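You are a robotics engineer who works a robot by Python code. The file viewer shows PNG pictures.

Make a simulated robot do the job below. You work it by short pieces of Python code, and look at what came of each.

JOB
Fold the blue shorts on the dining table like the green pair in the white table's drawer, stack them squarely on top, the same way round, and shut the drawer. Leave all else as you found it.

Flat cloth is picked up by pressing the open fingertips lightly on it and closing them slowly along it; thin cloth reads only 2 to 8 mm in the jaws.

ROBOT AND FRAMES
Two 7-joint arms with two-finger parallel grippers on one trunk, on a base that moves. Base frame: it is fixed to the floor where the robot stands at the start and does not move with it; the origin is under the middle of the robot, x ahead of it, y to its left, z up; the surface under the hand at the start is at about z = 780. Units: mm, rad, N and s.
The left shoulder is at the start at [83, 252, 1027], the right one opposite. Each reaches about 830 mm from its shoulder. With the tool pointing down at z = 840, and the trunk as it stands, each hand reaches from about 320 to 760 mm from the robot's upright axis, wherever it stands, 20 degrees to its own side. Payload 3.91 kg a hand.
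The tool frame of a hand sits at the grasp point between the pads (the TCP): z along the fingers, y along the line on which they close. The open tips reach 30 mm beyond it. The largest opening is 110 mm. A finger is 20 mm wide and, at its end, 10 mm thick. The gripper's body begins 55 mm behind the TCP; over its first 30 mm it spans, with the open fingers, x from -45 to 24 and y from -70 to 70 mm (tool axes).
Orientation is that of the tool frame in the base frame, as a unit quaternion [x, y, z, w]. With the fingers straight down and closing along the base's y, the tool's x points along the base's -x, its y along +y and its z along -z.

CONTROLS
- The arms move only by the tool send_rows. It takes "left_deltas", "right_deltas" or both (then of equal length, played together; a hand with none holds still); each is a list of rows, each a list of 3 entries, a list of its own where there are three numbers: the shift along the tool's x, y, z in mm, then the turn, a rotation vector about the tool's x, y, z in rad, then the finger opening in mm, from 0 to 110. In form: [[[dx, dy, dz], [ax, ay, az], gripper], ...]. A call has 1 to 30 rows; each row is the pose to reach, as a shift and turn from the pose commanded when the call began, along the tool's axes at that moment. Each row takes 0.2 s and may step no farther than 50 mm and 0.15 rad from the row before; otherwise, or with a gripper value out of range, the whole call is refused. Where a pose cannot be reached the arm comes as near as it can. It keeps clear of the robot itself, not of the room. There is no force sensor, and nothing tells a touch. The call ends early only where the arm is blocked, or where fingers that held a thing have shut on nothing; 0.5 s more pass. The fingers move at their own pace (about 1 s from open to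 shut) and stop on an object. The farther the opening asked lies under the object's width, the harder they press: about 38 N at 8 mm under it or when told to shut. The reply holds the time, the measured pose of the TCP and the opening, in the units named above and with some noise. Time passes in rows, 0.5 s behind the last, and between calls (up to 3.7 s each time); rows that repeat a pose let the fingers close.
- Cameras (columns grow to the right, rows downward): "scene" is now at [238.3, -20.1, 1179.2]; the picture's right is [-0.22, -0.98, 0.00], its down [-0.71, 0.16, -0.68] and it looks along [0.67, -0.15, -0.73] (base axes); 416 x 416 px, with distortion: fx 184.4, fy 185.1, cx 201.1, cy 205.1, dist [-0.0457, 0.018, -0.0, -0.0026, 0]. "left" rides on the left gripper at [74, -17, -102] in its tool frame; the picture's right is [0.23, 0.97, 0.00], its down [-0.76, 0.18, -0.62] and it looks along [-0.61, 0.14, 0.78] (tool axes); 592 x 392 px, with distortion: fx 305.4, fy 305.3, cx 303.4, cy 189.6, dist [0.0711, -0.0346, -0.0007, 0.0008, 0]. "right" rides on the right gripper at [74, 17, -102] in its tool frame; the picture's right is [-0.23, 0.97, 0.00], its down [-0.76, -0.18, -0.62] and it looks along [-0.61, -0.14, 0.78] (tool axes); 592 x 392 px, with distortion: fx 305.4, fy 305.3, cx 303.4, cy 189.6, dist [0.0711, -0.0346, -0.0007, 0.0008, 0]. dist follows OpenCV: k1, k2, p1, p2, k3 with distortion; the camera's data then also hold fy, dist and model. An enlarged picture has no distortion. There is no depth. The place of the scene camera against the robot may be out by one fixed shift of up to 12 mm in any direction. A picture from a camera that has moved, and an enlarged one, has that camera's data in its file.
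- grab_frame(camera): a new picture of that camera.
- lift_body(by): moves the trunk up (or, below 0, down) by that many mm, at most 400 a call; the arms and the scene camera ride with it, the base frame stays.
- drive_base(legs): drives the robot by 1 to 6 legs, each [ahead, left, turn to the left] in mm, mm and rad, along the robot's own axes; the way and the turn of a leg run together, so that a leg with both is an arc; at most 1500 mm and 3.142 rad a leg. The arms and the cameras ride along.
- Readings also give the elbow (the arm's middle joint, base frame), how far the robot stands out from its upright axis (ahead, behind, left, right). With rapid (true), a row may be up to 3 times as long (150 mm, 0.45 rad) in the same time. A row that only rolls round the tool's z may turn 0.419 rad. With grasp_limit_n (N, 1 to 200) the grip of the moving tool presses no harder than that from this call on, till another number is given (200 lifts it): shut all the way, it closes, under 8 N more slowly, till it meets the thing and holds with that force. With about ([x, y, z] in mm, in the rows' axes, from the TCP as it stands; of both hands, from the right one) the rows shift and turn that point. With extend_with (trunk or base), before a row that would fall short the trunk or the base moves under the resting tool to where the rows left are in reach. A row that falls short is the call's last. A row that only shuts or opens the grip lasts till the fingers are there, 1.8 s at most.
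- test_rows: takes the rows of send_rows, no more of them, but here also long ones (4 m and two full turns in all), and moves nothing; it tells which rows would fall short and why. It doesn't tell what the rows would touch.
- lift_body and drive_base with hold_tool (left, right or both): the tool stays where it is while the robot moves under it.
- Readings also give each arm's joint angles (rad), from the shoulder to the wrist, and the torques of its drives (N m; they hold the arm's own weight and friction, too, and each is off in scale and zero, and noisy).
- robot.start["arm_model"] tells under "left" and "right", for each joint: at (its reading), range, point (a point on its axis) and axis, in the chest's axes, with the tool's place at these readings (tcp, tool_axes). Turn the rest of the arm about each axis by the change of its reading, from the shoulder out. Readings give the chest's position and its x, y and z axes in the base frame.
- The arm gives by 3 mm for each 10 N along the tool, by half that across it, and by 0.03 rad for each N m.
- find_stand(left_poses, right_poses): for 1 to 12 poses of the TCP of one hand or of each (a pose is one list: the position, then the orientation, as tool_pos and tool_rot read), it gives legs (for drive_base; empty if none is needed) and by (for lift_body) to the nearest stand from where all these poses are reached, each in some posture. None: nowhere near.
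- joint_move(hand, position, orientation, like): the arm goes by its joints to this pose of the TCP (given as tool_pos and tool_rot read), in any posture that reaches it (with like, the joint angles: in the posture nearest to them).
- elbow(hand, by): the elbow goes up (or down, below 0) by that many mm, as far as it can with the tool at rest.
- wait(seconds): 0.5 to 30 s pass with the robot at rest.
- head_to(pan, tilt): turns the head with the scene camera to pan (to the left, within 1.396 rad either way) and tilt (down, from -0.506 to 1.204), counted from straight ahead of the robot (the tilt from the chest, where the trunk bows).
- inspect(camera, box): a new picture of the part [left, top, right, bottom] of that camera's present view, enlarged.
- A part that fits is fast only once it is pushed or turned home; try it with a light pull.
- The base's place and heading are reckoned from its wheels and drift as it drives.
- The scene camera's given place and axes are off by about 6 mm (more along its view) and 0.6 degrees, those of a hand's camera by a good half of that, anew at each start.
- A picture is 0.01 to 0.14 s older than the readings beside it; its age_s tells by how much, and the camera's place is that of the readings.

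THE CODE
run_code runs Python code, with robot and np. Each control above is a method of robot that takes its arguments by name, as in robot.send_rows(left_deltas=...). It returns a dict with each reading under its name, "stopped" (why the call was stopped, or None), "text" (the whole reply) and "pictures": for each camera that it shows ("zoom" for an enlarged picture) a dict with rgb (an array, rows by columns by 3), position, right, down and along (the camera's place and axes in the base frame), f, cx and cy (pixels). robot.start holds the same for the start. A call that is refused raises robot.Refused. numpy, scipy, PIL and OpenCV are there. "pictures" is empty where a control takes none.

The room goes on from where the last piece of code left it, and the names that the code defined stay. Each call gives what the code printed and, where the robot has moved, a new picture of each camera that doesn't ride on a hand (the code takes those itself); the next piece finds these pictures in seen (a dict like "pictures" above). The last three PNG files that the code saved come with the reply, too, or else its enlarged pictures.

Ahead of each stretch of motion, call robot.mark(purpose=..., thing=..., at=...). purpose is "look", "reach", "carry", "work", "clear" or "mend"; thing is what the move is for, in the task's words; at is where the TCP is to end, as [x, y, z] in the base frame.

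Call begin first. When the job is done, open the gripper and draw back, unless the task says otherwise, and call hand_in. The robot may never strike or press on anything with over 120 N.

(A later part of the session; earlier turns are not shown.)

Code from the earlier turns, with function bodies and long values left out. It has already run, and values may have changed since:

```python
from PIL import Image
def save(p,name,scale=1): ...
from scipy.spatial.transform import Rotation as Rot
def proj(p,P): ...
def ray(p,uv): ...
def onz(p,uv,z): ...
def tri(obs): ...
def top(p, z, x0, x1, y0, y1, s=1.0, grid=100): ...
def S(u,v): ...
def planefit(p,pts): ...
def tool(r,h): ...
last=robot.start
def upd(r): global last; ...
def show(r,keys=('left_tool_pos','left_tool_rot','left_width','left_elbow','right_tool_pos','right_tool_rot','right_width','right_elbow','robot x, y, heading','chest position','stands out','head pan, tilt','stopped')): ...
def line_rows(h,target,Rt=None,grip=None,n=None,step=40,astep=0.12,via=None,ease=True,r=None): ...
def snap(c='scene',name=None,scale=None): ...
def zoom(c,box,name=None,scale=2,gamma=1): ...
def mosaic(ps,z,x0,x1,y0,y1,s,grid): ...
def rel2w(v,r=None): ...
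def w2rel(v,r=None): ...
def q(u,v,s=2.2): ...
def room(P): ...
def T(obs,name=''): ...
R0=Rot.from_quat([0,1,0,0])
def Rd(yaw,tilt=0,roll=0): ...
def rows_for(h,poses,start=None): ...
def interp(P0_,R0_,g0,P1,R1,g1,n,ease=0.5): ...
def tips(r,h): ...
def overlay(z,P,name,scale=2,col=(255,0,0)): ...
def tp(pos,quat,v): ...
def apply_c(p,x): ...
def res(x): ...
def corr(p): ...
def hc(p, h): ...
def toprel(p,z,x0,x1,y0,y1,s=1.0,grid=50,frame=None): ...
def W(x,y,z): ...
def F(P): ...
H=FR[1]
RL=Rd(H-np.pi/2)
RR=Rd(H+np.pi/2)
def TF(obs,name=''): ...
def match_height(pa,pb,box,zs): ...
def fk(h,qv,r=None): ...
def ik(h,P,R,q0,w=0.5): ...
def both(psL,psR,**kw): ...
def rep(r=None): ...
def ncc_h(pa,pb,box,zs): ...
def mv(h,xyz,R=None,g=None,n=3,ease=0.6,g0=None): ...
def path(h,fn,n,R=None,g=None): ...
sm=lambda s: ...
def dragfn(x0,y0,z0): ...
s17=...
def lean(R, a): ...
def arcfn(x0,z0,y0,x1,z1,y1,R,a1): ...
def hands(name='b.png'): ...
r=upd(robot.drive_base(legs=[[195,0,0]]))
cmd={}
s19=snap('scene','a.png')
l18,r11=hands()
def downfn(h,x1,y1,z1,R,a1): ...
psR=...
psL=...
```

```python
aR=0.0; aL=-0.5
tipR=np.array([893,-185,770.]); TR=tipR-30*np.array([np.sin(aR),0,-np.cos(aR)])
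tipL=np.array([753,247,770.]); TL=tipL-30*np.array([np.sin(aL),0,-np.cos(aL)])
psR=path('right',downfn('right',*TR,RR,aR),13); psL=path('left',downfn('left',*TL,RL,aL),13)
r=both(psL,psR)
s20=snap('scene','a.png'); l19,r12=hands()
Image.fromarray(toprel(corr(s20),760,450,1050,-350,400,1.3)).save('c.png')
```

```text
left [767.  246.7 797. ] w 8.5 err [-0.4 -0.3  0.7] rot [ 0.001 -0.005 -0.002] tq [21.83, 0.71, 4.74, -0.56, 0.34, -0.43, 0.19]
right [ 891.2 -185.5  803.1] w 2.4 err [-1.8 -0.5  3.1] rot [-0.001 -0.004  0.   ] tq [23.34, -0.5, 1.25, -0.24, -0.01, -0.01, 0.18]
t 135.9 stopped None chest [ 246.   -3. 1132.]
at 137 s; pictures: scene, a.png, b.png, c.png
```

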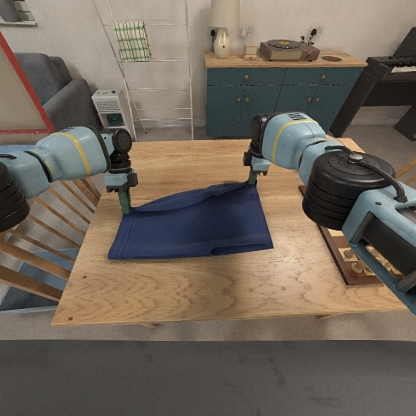

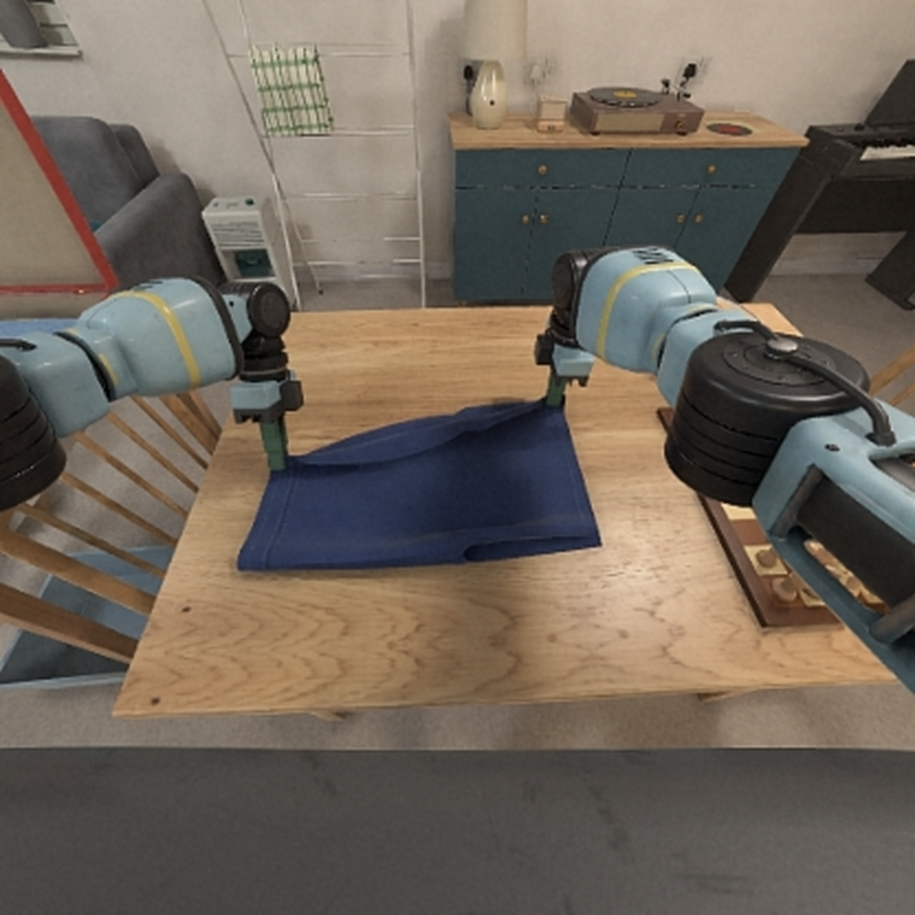

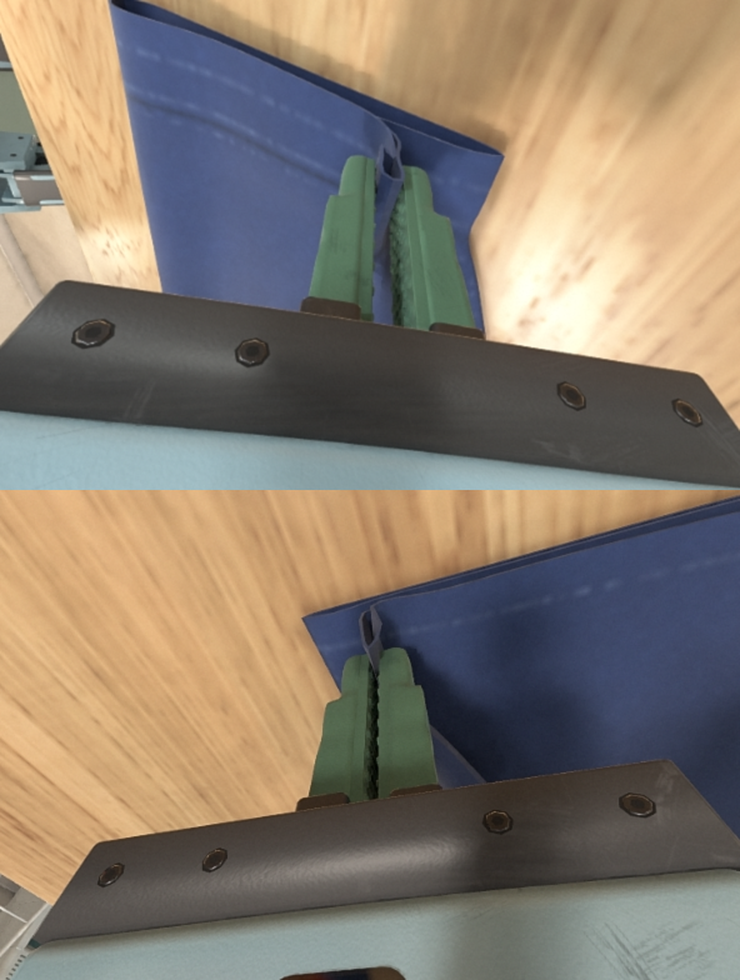

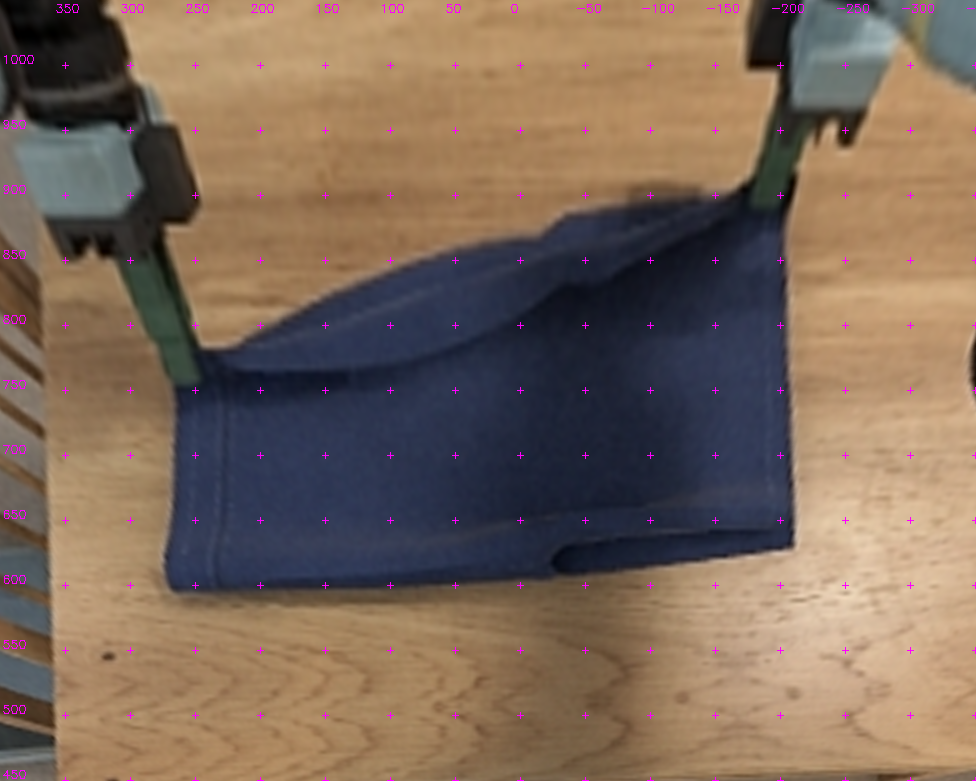

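```python
z24=zoom('scene',[105,140,280,315],'a.png',2.2,0.55)
```

```text
at 137 s; pictures: a.png
```

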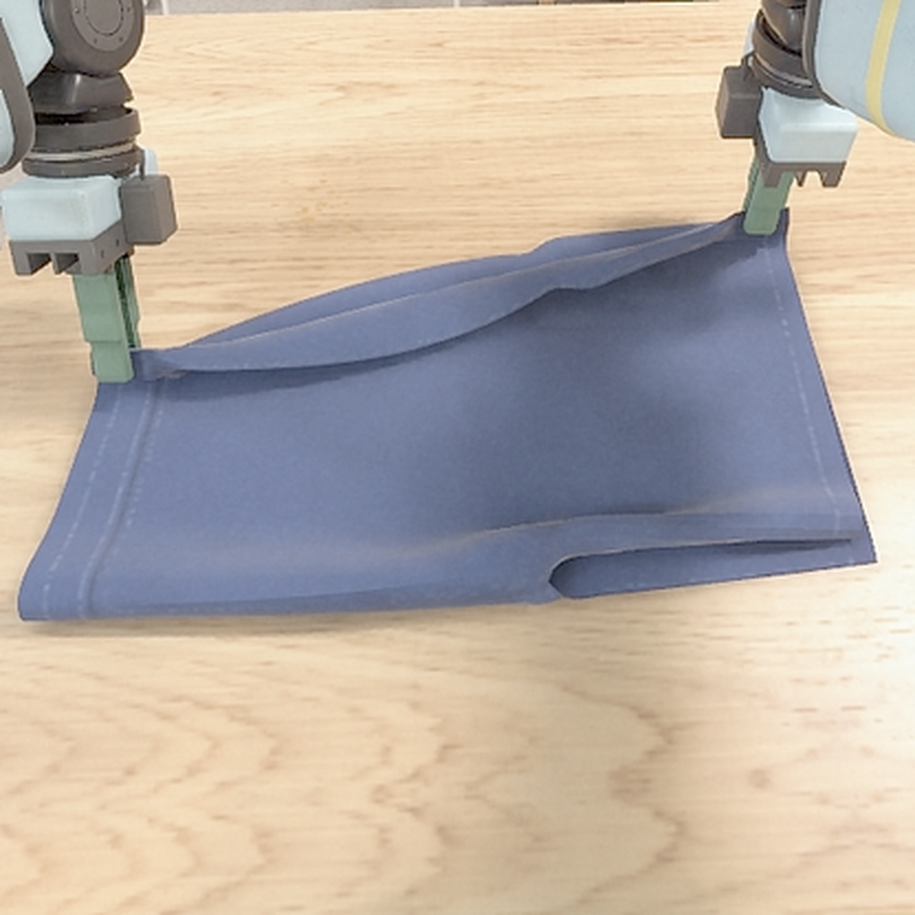

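```python
robot.mark(purpose='clear',thing='the blue shorts, folded leg on leg',at=list(W(880,-190,860)))
psL=[(W(TL[0]+1,TL[1],TL[2]+2),lean(RL,-0.5),25),(W(TL[0]+4,TL[1],TL[2]+5),lean(RL,-0.47),40),(W(TL[0]+8,TL[1],TL[2]+9),lean(RL,-0.42),52),(W(TL[0]+14,TL[1],TL[2]+16),lean(RL,-0.36),56),(W(TL[0]+20,TL[1]+2,TL[2]+35),lean(RL,-0.28),56),(W(TL[0]+20,TL[1]+5,TL[2]+60),lean(RL,-0.2),56)]
psR=[(W(892,-185,802),lean(RR,0.02),20),(W(893,-185,803),lean(RR,0.05),36),(W(895,-185,805),lean(RR,0.08),50),(W(899,-185,812),lean(RR,0.11),56),(W(902,-187,830),lean(RR,0.13),56),(W(900,-190,858),lean(RR,0.13),56)]
r=both(psL,psR); grip={'left':56,'right':56}
s21=snap('scene'); l20,r13=hands()
z25=zoom('scene',[100,135,285,320],'a.png',2.2,0.55)
Image.fromarray(toprel(corr(z25),760,500,1000,-300,350,1.5)).save('c.png')
```

```text
left [787.3 252.4 856.8] w 55.9 err [-0.   0.4  0.5] rot [ 0.006 -0.007 -0.002] tq [20.74, -0.12, 6.61, -0.52, 0.27, -0.1, 0.14]
right [ 897.2 -189.9  861.8] w 56.4 err [-2.8  0.1  3.8] rot [ 0.    -0.002  0.001] tq [22.82, -0.54, 5.4, -0.45, -0.18, 0.04, 0.12]
t 138.2 stopped None chest [ 246.   -3. 1131.]
at 138 s; pictures: scene, b.png, a.png, c.png
```

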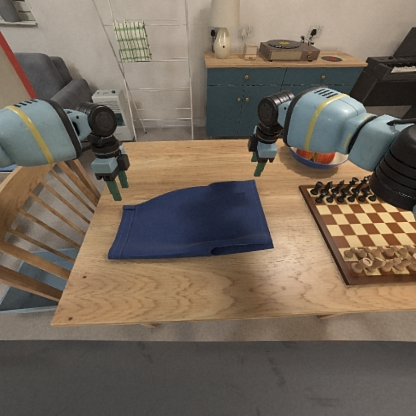

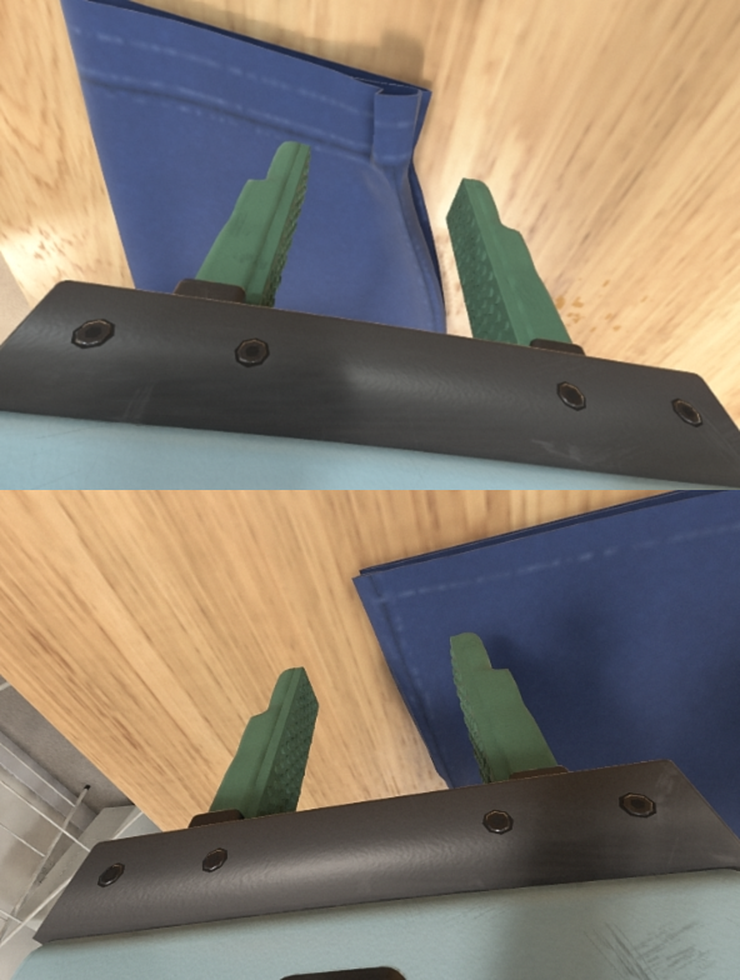

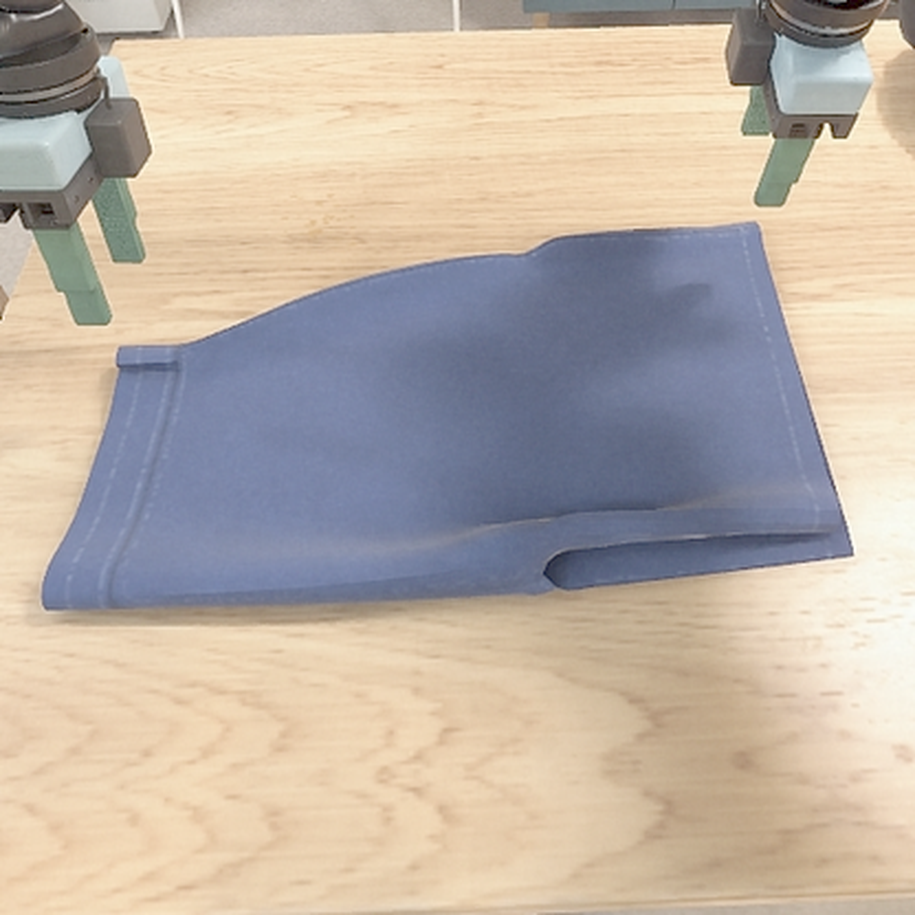

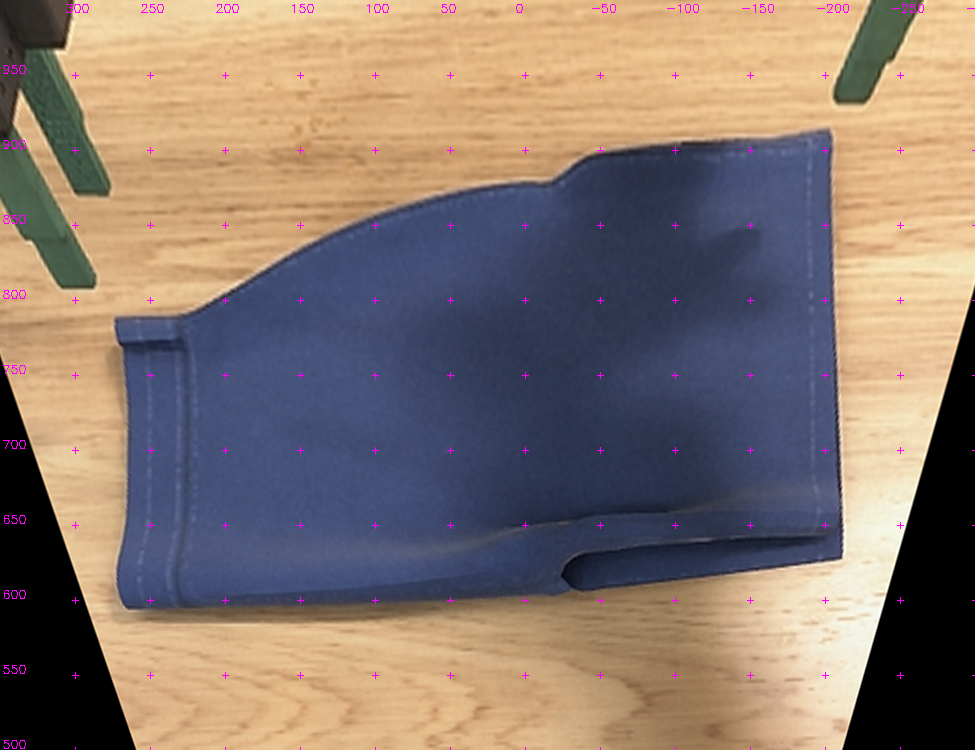

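```python
z26=zoom('left',[260,40,380,140],'a.png',1.6,0.6)
z27=zoom('scene',[195,205,280,290],'b.png',2.2,0.55)
z28=zoom('scene',[100,190,175,265],'c.png',2.2,0.55)
```

```text
at 138 s; pictures: a.png, b.png, c.png
```

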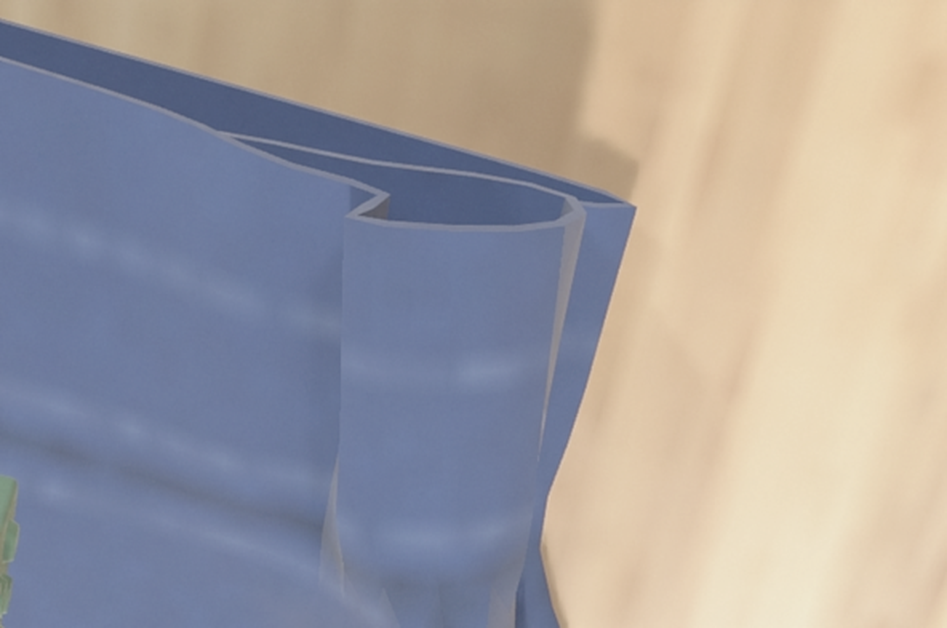

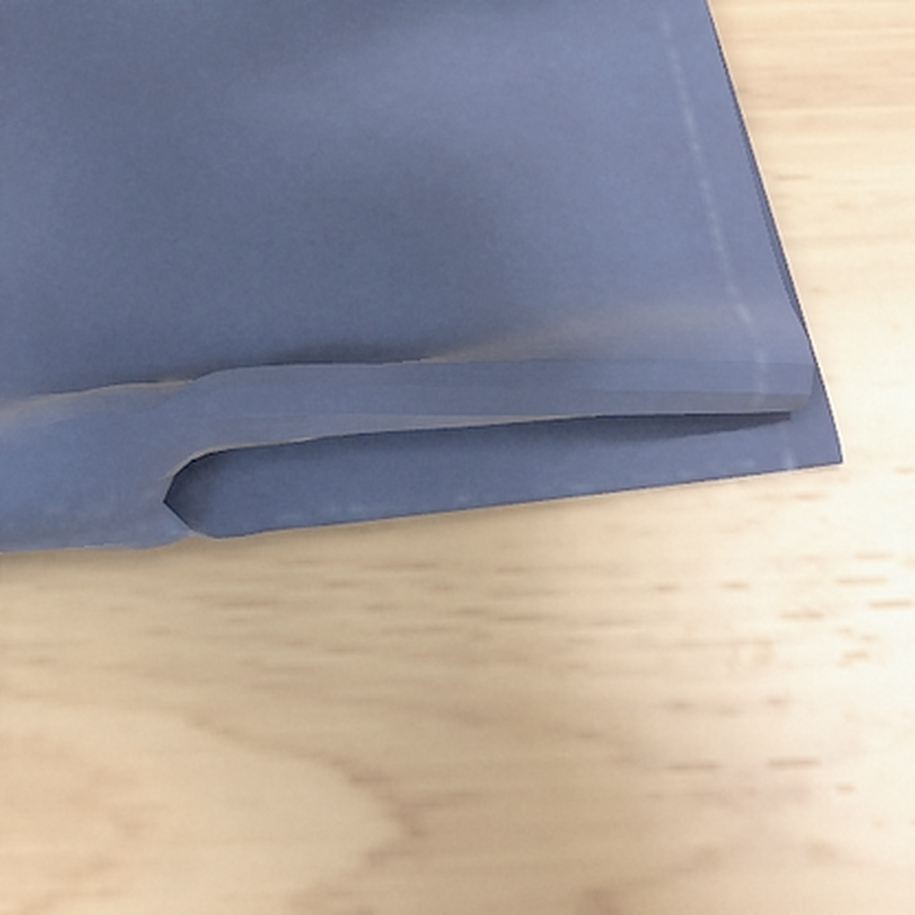

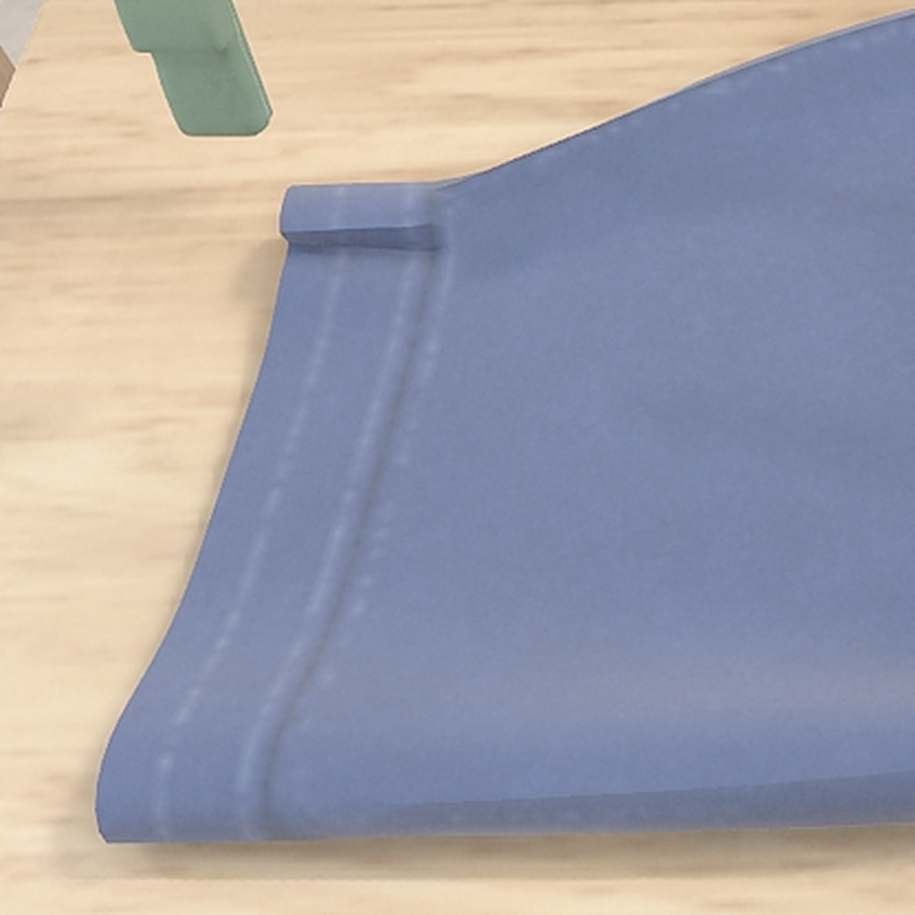

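```python
RP=Rd(H+0.025)
NL=(655,-13); FRr=(852,-8)
pL,qL=cmd['left']; pR,qR=cmd['right']
n=15
psL=interp(pL,qL,56,W(*NL,845),RP,72,n,ease=0.4); psR=interp(pR,qR,56,W(*FRr,845),RP,72,n,ease=0.4)
exL=[(W(*NL,781),RP,72),(W(*NL,900),RP,0),(W(*NL,1060),RP,0)]; exR=[(W(*FRr,784),RP,72),(W(*FRr,903),RP,0),(W(*FRr,1063),RP,0)]
print(robot.test_rows(left_deltas=rows_for('left',psL+exL),right_deltas=rows_for('right',psR+exR))['text'])
print(last['left_joint angles'],last['right_joint angles'])
```

```text
right hand would fall short: row 16, 18 (row 16: the arm would meet the robot's body; short by 43.0 mm and 0.0 rad; no clear posture reaches the last pose from here; it does with the base 100.0 mm ahead and 0.0 to the left; it does with the tool turned by [-0.332, 0.401, 0.0] rad about the base axes; with extend_with the robot looks for a place from which the rows are in reach)
[1.976, 0.562, -1.676, 1.176, 1.67, -1.567, -0.965] [1.991, 0.267, -1.703, 0.78, 1.566, -1.302, -1.044]
at 138 s; pictures: scene
```

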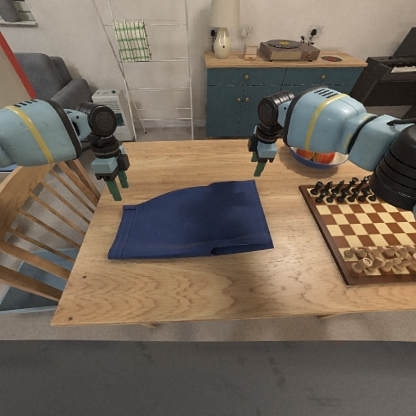

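```python
for dy,a,dx in [(140,0,0),(140,0.1,0),(200,0,0),(140,0,30),(200,0.1,0),(0,0.25,0)]:
    Rp=lean(RP,a)
    nl=(NL[0]-dx-30*np.sin(a),NL[1]-dy); fr=(FRr[0]-dx-30*np.sin(a),FRr[1]-dy)
    psL=interp(pL,qL,56,W(*nl,845),Rp,72,n,ease=0.4); psR=interp(pR,qR,56,W(*fr,845),Rp,72,n,ease=0.4)
    exL=[(W(*nl,781),Rp,72),(W(*nl,900),Rp,0),(W(*nl,1060),Rp,0)]; exR=[(W(*fr,784),Rp,72),(W(*fr,903),Rp,0),(W(*fr,1063),Rp,0)]
    print(dy,a,dx,robot.test_rows(left_deltas=rows_for('left',psL+exL),right_deltas=rows_for('right',psR+exR))['text'][:400])
```

```text
140 0 0 left hand would fall short: row 18 (row 18: the arm would meet the robot's body; short by 40.0 mm and 0.0 rad; the last pose is in reach with the trunk moved by 50.0 mm; with extend_with the robot looks for a place from which the rows are in reach)
140 0.1 0 left hand would fall short: row 18 (row 18: the arm would meet the robot's body; short by 19.0 mm and 0.0 rad; the last pose is in reach with the trunk moved by 50.0 mm; with extend_with the robot looks for a place from which the rows are in reach)
200 0 0 left hand would fall short: row 14, 15, 16, 17, 18 (row 14: the arm would meet the robot's body; short by 26.0 mm and 0.087 rad; no clear posture reaches the last pose from here; it does with the base 0.0 mm ahead and -100.0 to the left; with extend_with the robot looks for a place from which the rows are in reach)
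140 0 30 left hand would fall short: row 18 (row 18: the arm would meet the robot's body; short by 9.0 mm and 0.0 rad; the last pose is in reach with the trunk moved by 50.0 mm; with extend_with the robot looks for a place from which the rows are in reach)
200 0.1 0 left hand would fall short: row 14, 15, 16, 17, 18 (row 14: the arm would meet the robot's body; short by 21.0 mm and 0.07 rad; no clear posture reaches the last pose from here; it does with the base 0.0 mm ahead and -100.0 to the left; with extend_with the robot looks for a place from which the rows are in reach)
0 0.25 0 every row is in reach
at 138 s; pictures: scene
```

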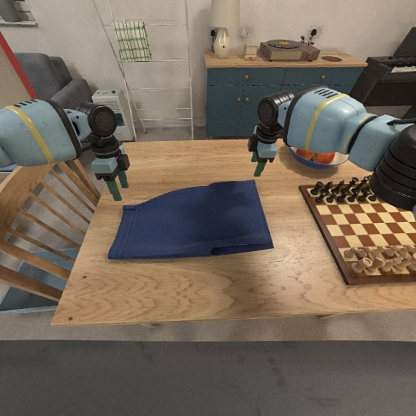

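```python
import time
def base_now():
    C=np.array(last['chest axes']); h=np.arctan2(-C[1][0],C[1][1]); c=np.array(last['chest position'])
    x,y,_=last['robot x, y, heading']; return np.array([x,y,0.]),h
def as_if(poses,stand,dz=0):
    o,h=base_now(); Rz=Rot.from_euler('z',h-stand[2]); so=np.array([stand[0],stand[1],dz])
    return [(Rz.apply(np.array(P)-so)+o,Rz*Q,g) for P,Q,g in poses]
YG=np.pi-0.035   # direction of the model's cross fold
def laypose(tip,a,tilt):
    R=Rot.from_euler('z',YG)*Rot.from_euler('x',tilt)*Rot.from_euler('y',-a)*R0
    return (np.array(tip,float)-R.apply([0,0,30]),R,0)
print(laypose([0,0,0],0,0.6)[1].apply([0,0,1]))
def laypath(xn,a):
    return [laypose([xn,y,z],a,t) for y,z,t in [(-290,1020,0),(-290,950,0),(-230,890,0.15),(-160,825,0.3),(-90,760,0.5),(-30,712,0.68)]]
t0=time.time()
for a in (0.1,0.25):
  for stand in [(1700,-100,np.pi-0.035),(1670,50,np.pi+0.3),(1640,150,np.pi+0.55),(1600,230,np.pi+0.8),(1660,80,np.pi+0.55)]:
    L=as_if(laypath(1275,a),stand); Rr=as_if(laypath(1078,a),stand)
    try: tx=robot.test_rows(left_deltas=rows_for('left',L),right_deltas=rows_for('right',Rr))['text']
    except robot.Refused as e: tx=str(e)
    print(a,np.round(stand,2),tx[:420].replace('\n',' | '))
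print(time.time()-t0)
```

```text
[-0.01975845 -0.56429667 -0.82533561]
0.1 [1700.   -100.      3.11] left hand would fall short: row 6 (row 6: the arm would meet the robot's body; short by 40.0 mm and 0.087 rad; no clear posture reaches the last pose from here; it does with the base 0.0 mm ahead and -100.0 to the left; it does with the tool turned by [0.262, -0.052, -0.017] rad about the base axes; with extend_with the robot looks for a place from which the rows are in reach) | right hand would fall short: row 1, 2, 3
0.1 [1670.     50.      3.44] right hand would fall short: row 1, 2, 3 (row 1: the arm would meet the robot's body; short by 179.0 mm and 0.873 rad; another posture of the arm reaches the last pose; with extend_with the robot looks for a place from which the rows are in reach)
0.1 [1640.    150.      3.69] right hand would fall short: row 1, 2, 3 (row 1: the arm is stretched; short by 169.0 mm and 1.082 rad; another posture of the arm reaches the last pose; with extend_with the robot looks for a place from which the rows are in reach)
0.1 [1600.    230.      3.94] right hand would fall short: row 1, 2, 3 (row 1: the arm is stretched; short by 137.0 mm and 1.257 rad; another posture of the arm reaches the last pose; with extend_with the robot looks for a place from which the rows are in reach)
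0.1 [1660.     80.      3.69] left hand would fall short: row 6 (row 6: the arm would meet the robot's body; short by 40.0 mm and 0.087 rad; no clear posture reaches the last pose from here; it does with the base -71.0 mm ahead and -71.0 to the left; it does with the tool turned by [0.192, -0.175, -0.017] rad about the base axes; with extend_with the robot looks for a place from which the rows are in reach) | right hand would fall short: row 1, 2 (
0.25 [1700.   -100.      3.11] left hand would fall short: row 6 (row 6: the arm would meet the robot's body; short by 21.0 mm and 0.052 rad; no clear posture reaches the last pose from here; it does with the base -71.0 mm ahead and -71.0 to the left; it does with the tool turned by [0.244, -0.07, -0.052] rad about the base axes; with extend_with the robot looks for a place from which the rows are in reach) | right hand would fall short: row 1, 2, 3
0.25 [1670.     50.      3.44] right hand would fall short: row 1, 2, 3 (row 1: the arm would meet the robot's body; short by 137.0 mm and 0.681 rad; another posture of the arm reaches the last pose; with extend_with the robot looks for a place from which the rows are in reach)
0.25 [1640.    150.      3.69] right hand would fall short: row 1, 2, 3 (row 1: the arm would meet the robot's body; short by 127.0 mm and 0.82 rad; another posture of the arm reaches the last pose; with extend_with the robot looks for a place from which the rows are in reach)
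0.25 [1600.    230.      3.94] right hand would fall short: row 1, 2, 3 (row 1: the arm is stretched; short by 97.0 mm and 0.89 rad; another posture of the arm reaches the last pose; with extend_with the robot looks for a place from which the rows are in reach)
0.25 [1660.     80.      3.69] left hand would fall short: row 6 (row 6: the arm would meet the robot's body; short by 21.0 mm and 0.052 rad; no clear posture reaches the last pose from here; it does with the base -71.0 mm ahead and -71.0 to the left; it does with the tool turned by [0.175, -0.192, -0.052] rad about the base axes; with extend_with the robot looks for a place from which the rows are in reach) | right hand would fall short: row 1, 2 (
6.222304344177246
at 138 s; pictures: scene
```

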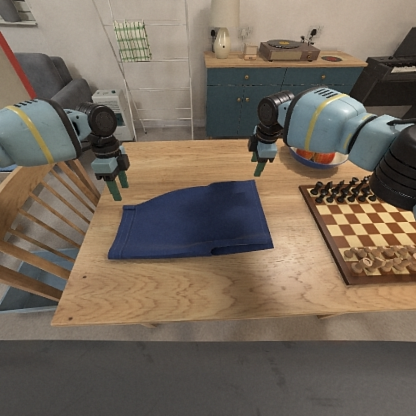

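```python
import re
def brief(tx): return ' | '.join(re.sub(r'; (no clear|another|the last|with extend|it does).*','',l)[:150] for l in tx.split('\n'))
def laypath(xn,a,t0=0.6):
    return [laypose([xn,y,z],a,t) for y,z,t in [(-270,1020,t0),(-280,950,t0),(-220,885,t0),(-160,825,0.6),(-90,760,0.65),(-30,712,0.68)]]
def trial(stand,a,dz=0,fn=laypath):
    L=as_if(fn(1275,a),stand,dz); Rr=as_if(fn(1078,a),stand,dz)
    # lead in by way of the pinch posture
    Rp=lean(RP,0.25)
    preL=[(W(648,-13,845),Rp,0),(W(648,-13,1040),Rp,0)]; preR=[(W(845,-8,845),Rp,0),(W(845,-8,1040),Rp,0)]
    try: return brief(robot.test_rows(left_deltas=rows_for('left',preL+L),right_deltas=rows_for('right',preR+Rr))['text'])
    except robot.Refused as e: return str(e)
for a in (0.25,):
  for stand in [(1700,-80,np.pi-0.035),(1690,-30,np.pi+0.1),(1680,20,np.pi+0.2),(1680,60,np.pi+0.35),(1680,110,np.pi+0.35),(1660,120,np.pi+0.55),(1670,180,np.pi+0.55)]:
    print(a,np.round(stand,2),trial(stand,a))
```

```text
0.25 [1700.    -80.      3.11] left hand would fall short: row 8 (row 8: the arm would meet the robot's body; short by 29.0 mm and 0.017 rad
0.25 [1690.    -30.      3.24] left hand would fall short: row 8 (row 8: the arm would meet the robot's body; short by 20.0 mm and 0.0 rad
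0.25 [1680.     20.      3.34] every row is in reach
0.25 [1680.     60.      3.49] every row is in reach
0.25 [1680.    110.      3.49] every row is in reach
0.25 [1660.    120.      3.69] every row is in reach
0.25 [1670.    180.      3.69] every row is in reach
at 138 s; pictures: scene
```

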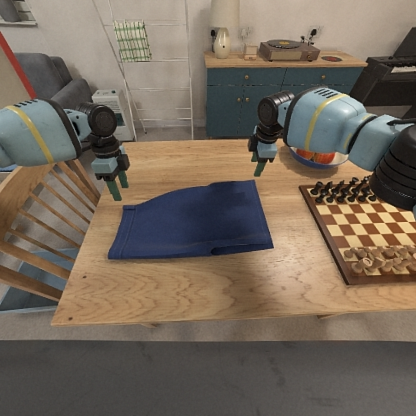

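```python
def tipp(x,y,z,R): return W(x,y,z)-R.apply([0,0,30])
for a in (0.15,0.2,0.25):
    Rp=lean(RP,a)
    psL=interp(pL,qL,56,tipp(*NL,825,Rp),Rp,72,n,ease=0.4); psR=interp(pR,qR,56,tipp(*FRr,825,Rp),Rp,72,n,ease=0.4)
    exL=[(tipp(*NL,751,Rp),Rp,72),(tipp(*NL,870,Rp),Rp,0),(tipp(*NL,1030,Rp),Rp,0)]; exR=[(tipp(*FRr,751,Rp),Rp,72),(tipp(*FRr,873,Rp),Rp,0),(tipp(*FRr,1033,Rp),Rp,0)]
    tx=robot.test_rows(left_deltas=rows_for('left',psL+exL),right_deltas=rows_for('right',psR+exR))['text']; print(a,brief(tx))
    if 'every row' in tx: break
AP=a
if 'every row' in tx:
    robot.mark(purpose='reach',thing='the cross-fold line of the blue shorts',at=list(tipp(*FRr,755,Rp)))
    r=both(psL,psR); grip={'left':72,'right':72}; print(r['left_joint angles'],r['right_joint angles'])
    s22=snap('scene','a.png'); l21,r14=hands()
```

```text
0.15 every row is in reach
left [650.4 -13.7 855. ] w 72.7 err [-0.1 -0.7  0.3] rot [ 0.002 -0.     0.001] tq [18.43, 0.01, 7.14, -0.11, -0.03, 0.0, 0.16]
right [846.   -7.5 858.3] w 72.2 err [-1.5  0.5  3.6] rot [ 0.002 -0.002 -0.001] tq [21.35, -0.92, 5.58, -0.76, -0.04, 0.17, 0.08]
t 141.6 stopped None chest [ 246.   -3. 1132.]
[1.984, 0.208, -1.726, 1.773, 1.311, -1.422, 1.627] [1.991, -0.021, -1.737, 0.831, 1.515, -1.304, 0.857]
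at 142 s; pictures: scene, a.png, b.png
```

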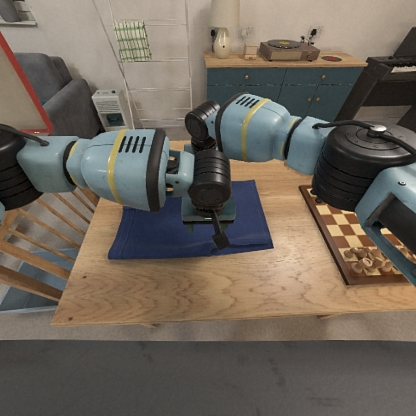

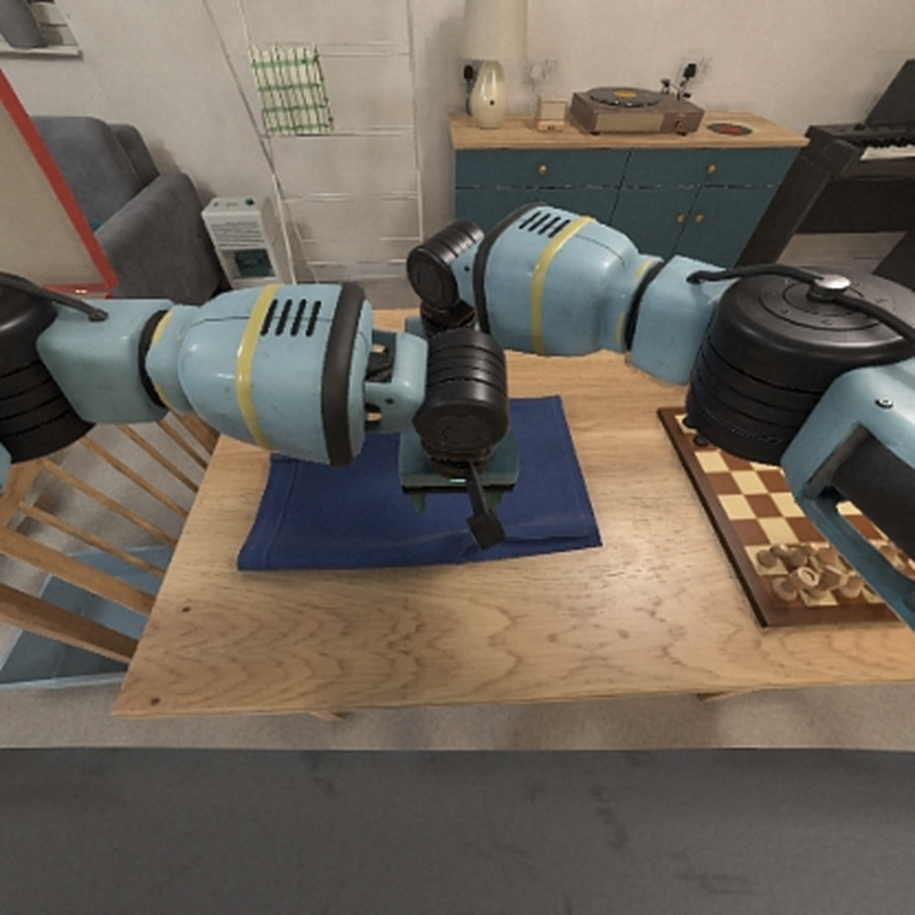

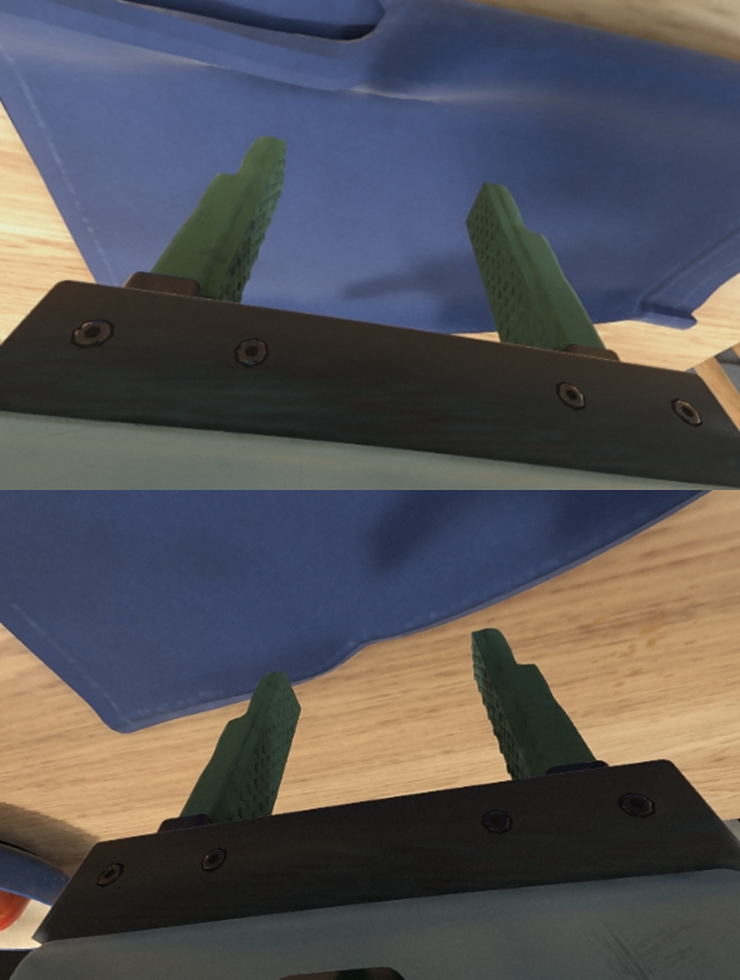

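```python
print([F(onz(hc(r14,'right'),q(*u,1.25),763)).round() for u in [(362,152),(500,110),(310,190),(125,242)]])
print([F(onz(hc(l21,'left'),q(*u,1.25),768)).round() for u in [(385,12),(330,38),(345,88),(500,22)]])
cmd={}
pL,qL=tool(last,'left'); pR,qR=tool(last,'right')
NL=(658,-13); FRr=(850,-8)
r=both(interp(pL,qL,72,tipp(*NL,753,Rp),Rp,72,5,ease=0.9),interp(pR,qR,72,tipp(*FRr,755,Rp),Rp,72,5,ease=0.9))
l22,r15=hands()
```

```text
[array([878., -21., 763.]), array([869.,  55., 763.]), array([897., -59., 763.]), array([ 913., -195.,  763.])]
[array([614., -25., 768.]), array([629., -45., 768.]), array([649., -35., 768.]), array([605.,  22., 768.])]
left [653.3 -12.6 782.7] w 72.0 err [-0.2  0.4  0. ] rot [-0.001 -0.005 -0.003] tq [17.24, -0.39, 6.27, 0.53, 0.05, 0.1, 0.14]
right [844.1  -8.7 785.2] w 72.2 err [-1.4 -0.7  0.5] rot [ 0.    -0.003  0.003] tq [20.04, -1.84, 4.67, -0.77, -0.16, 0.06, 0.07]
t 143.1 stopped None chest [ 246.   -3. 1133.]
at 143 s; pictures: scene, b.png
```

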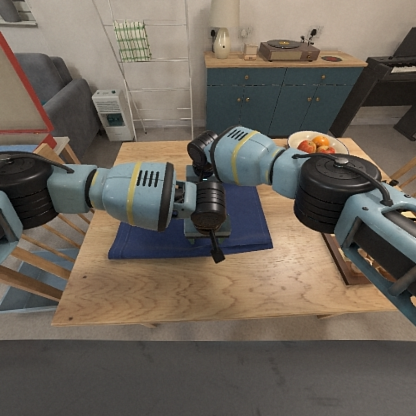

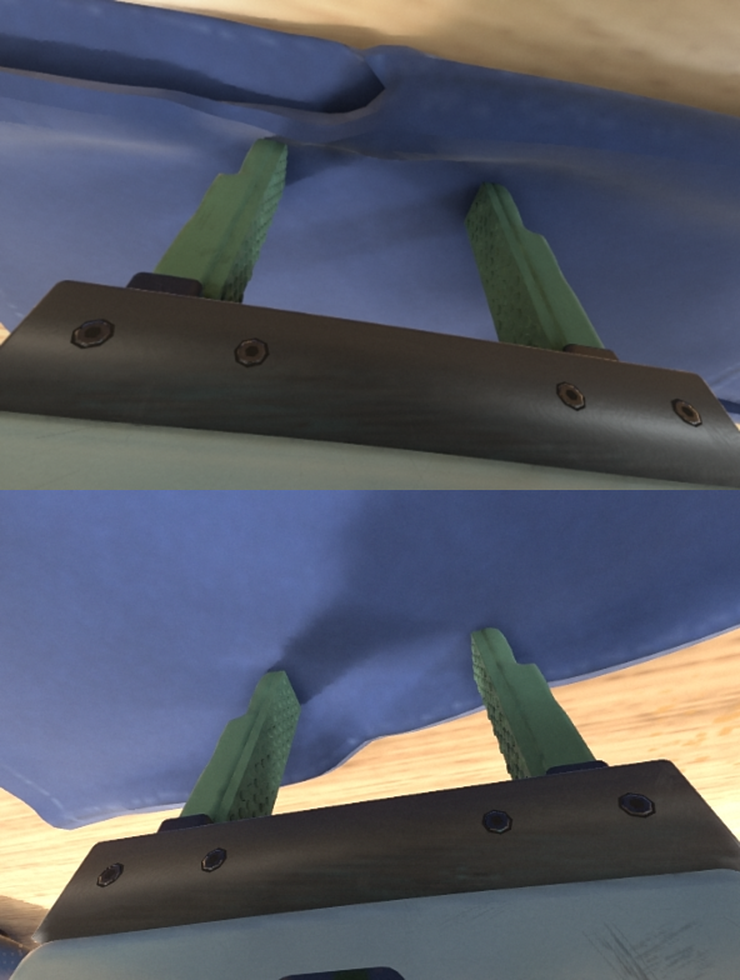

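```python
r=both([(tipp(*NL,749,Rp),Rp,72)],[(tipp(*FRr,751,Rp),Rp,72)])
```

```text
left [653.  -12.8 781.9] w 72.0 err [-0.5  0.2  3.2] rot [-0.001 -0.005 -0.003] tq [15.31, -1.11, 4.6, 0.54, 0.27, 0.06, 0.11]
right [844.3  -8.6 784. ] w 72.2 err [-1.2 -0.6  3.3] rot [ 0.    -0.005  0.003] tq [16.24, -2.86, 3.95, -0.45, 0.01, 0.08, 0.06]
t 143.6 stopped None chest [ 245.   -3. 1133.]
at 144 s; pictures: scene
```

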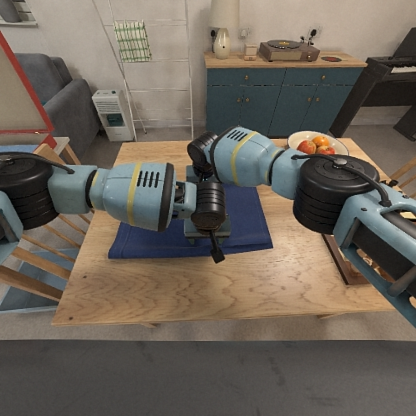

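```python
robot.mark(purpose='work',thing='pinch the blue shorts along the cross-fold line',at=list(tipp(*FRr,752,Rp)))
gs=[67,62,57,52,47,42,37,32,27,22,17,10,0,0]
r=both([(tipp(*NL,749+0.06*i,Rp),Rp,g) for i,g in enumerate(gs)],[(tipp(*FRr,751+0.06*i,Rp),Rp,g) for i,g in enumerate(gs)]); grip={'left':0,'right':0}
l23,r16=hands(); s23=snap('scene','a.png')
```

```text
left [654.1 -13.4 781.7] w 10.1 err [ 0.6 -0.4  2.3] rot [-0.003 -0.005 -0.001] tq [15.36, 0.14, 4.68, 0.44, 0.23, -0.17, 0.22]
right [844.6  -8.6 784.3] w 10.1 err [-0.9 -0.6  2.9] rot [ 0.    -0.003 -0.001] tq [17.56, -2.44, 3.8, -0.41, 0.04, 0.02, 0.14]
t 149.7 stopped None chest [ 246.   -3. 1133.]
at 150 s; pictures: scene, b.png, a.png
```

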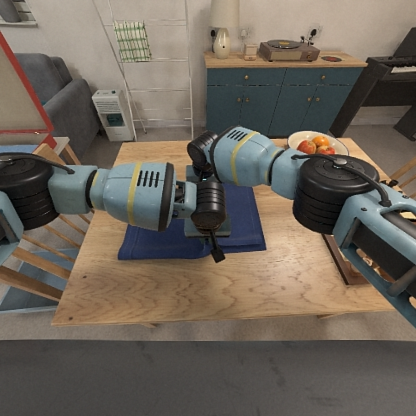

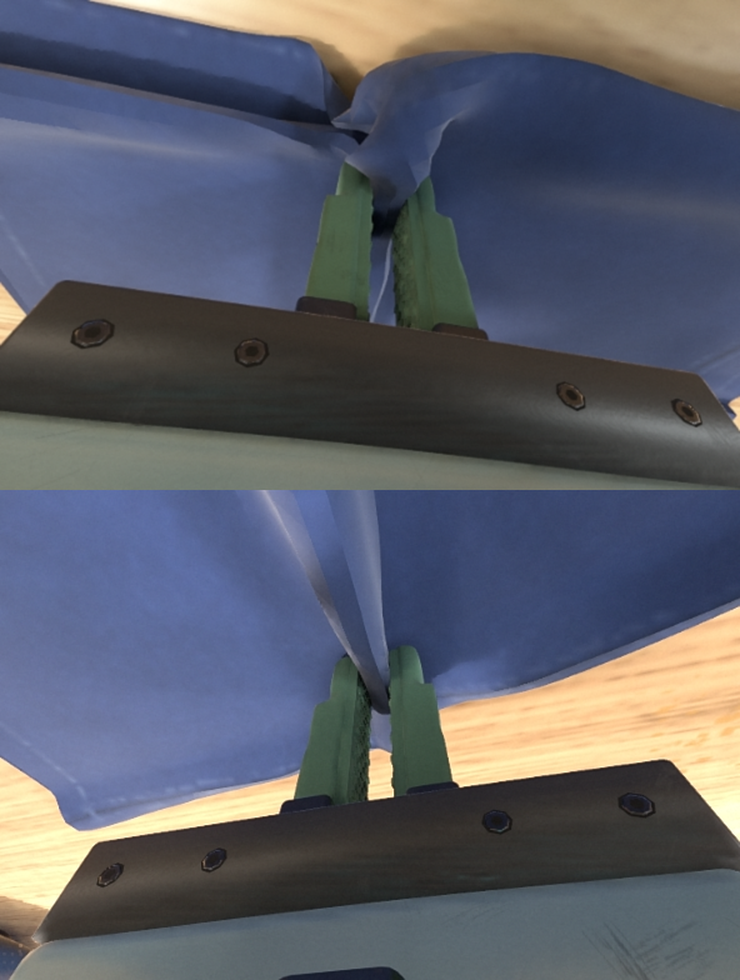

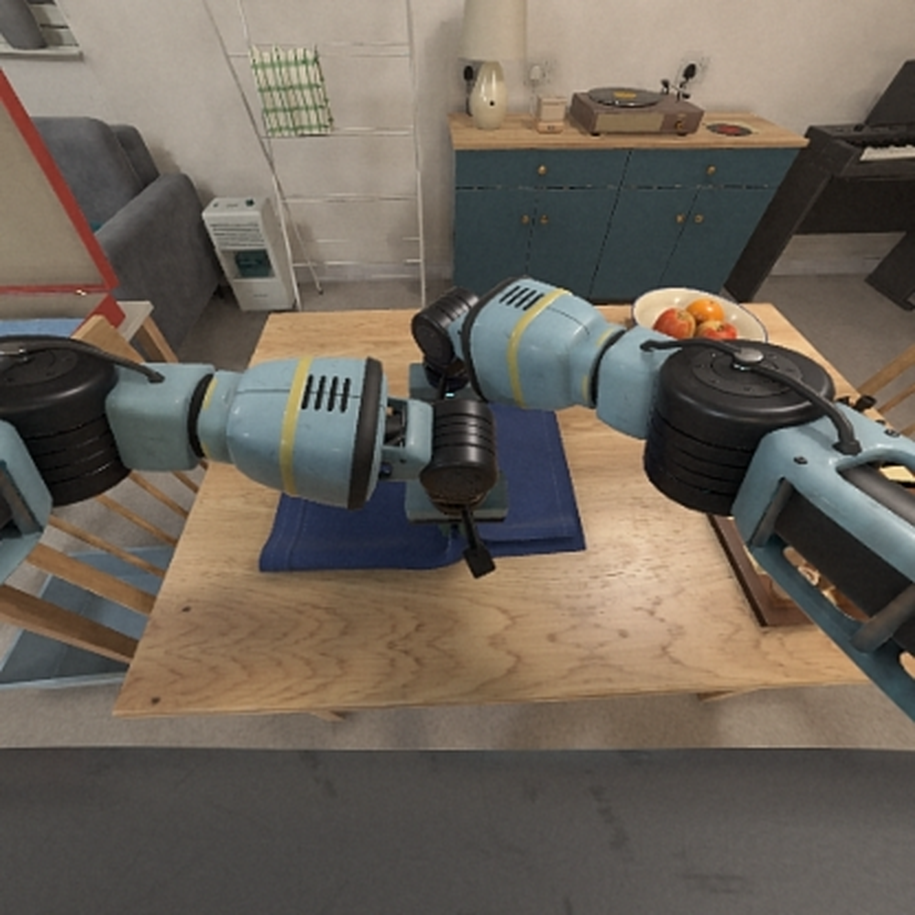

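```python
robot.mark(purpose='work',thing='lift the blue shorts so that they fold across, waist against legs',at=list(tipp(*FRr,1035,Rp)))
pL,qL=cmd['left']; pR,qR=cmd['right']
r=both(interp(pL,qL,0,tipp(*NL,880,Rp),Rp,0,8,ease=0.8),interp(pR,qR,0,tipp(*FRr,882,Rp),Rp,0,8,ease=0.8))
l24,r17=hands(); s24=snap('scene','a.png')
```

```text
left [654.1 -12.1 909.6] w 6.6 err [ 0.6  0.9 -0.1] rot [ 0.    -0.001  0.001] tq [18.81, -0.43, 8.25, -0.36, 0.14, 0.08, 0.16]
right [844.7  -8.7 911. ] w 9.0 err [-0.8 -0.7 -0.7] rot [ 0.    -0.001 -0.001] tq [22.64, -0.2, 6.15, -0.47, -0.33, 0.21, 0.13]
t 151.8 stopped None chest [ 247.   -3. 1132.]
at 152 s; pictures: scene, b.png, a.png
```

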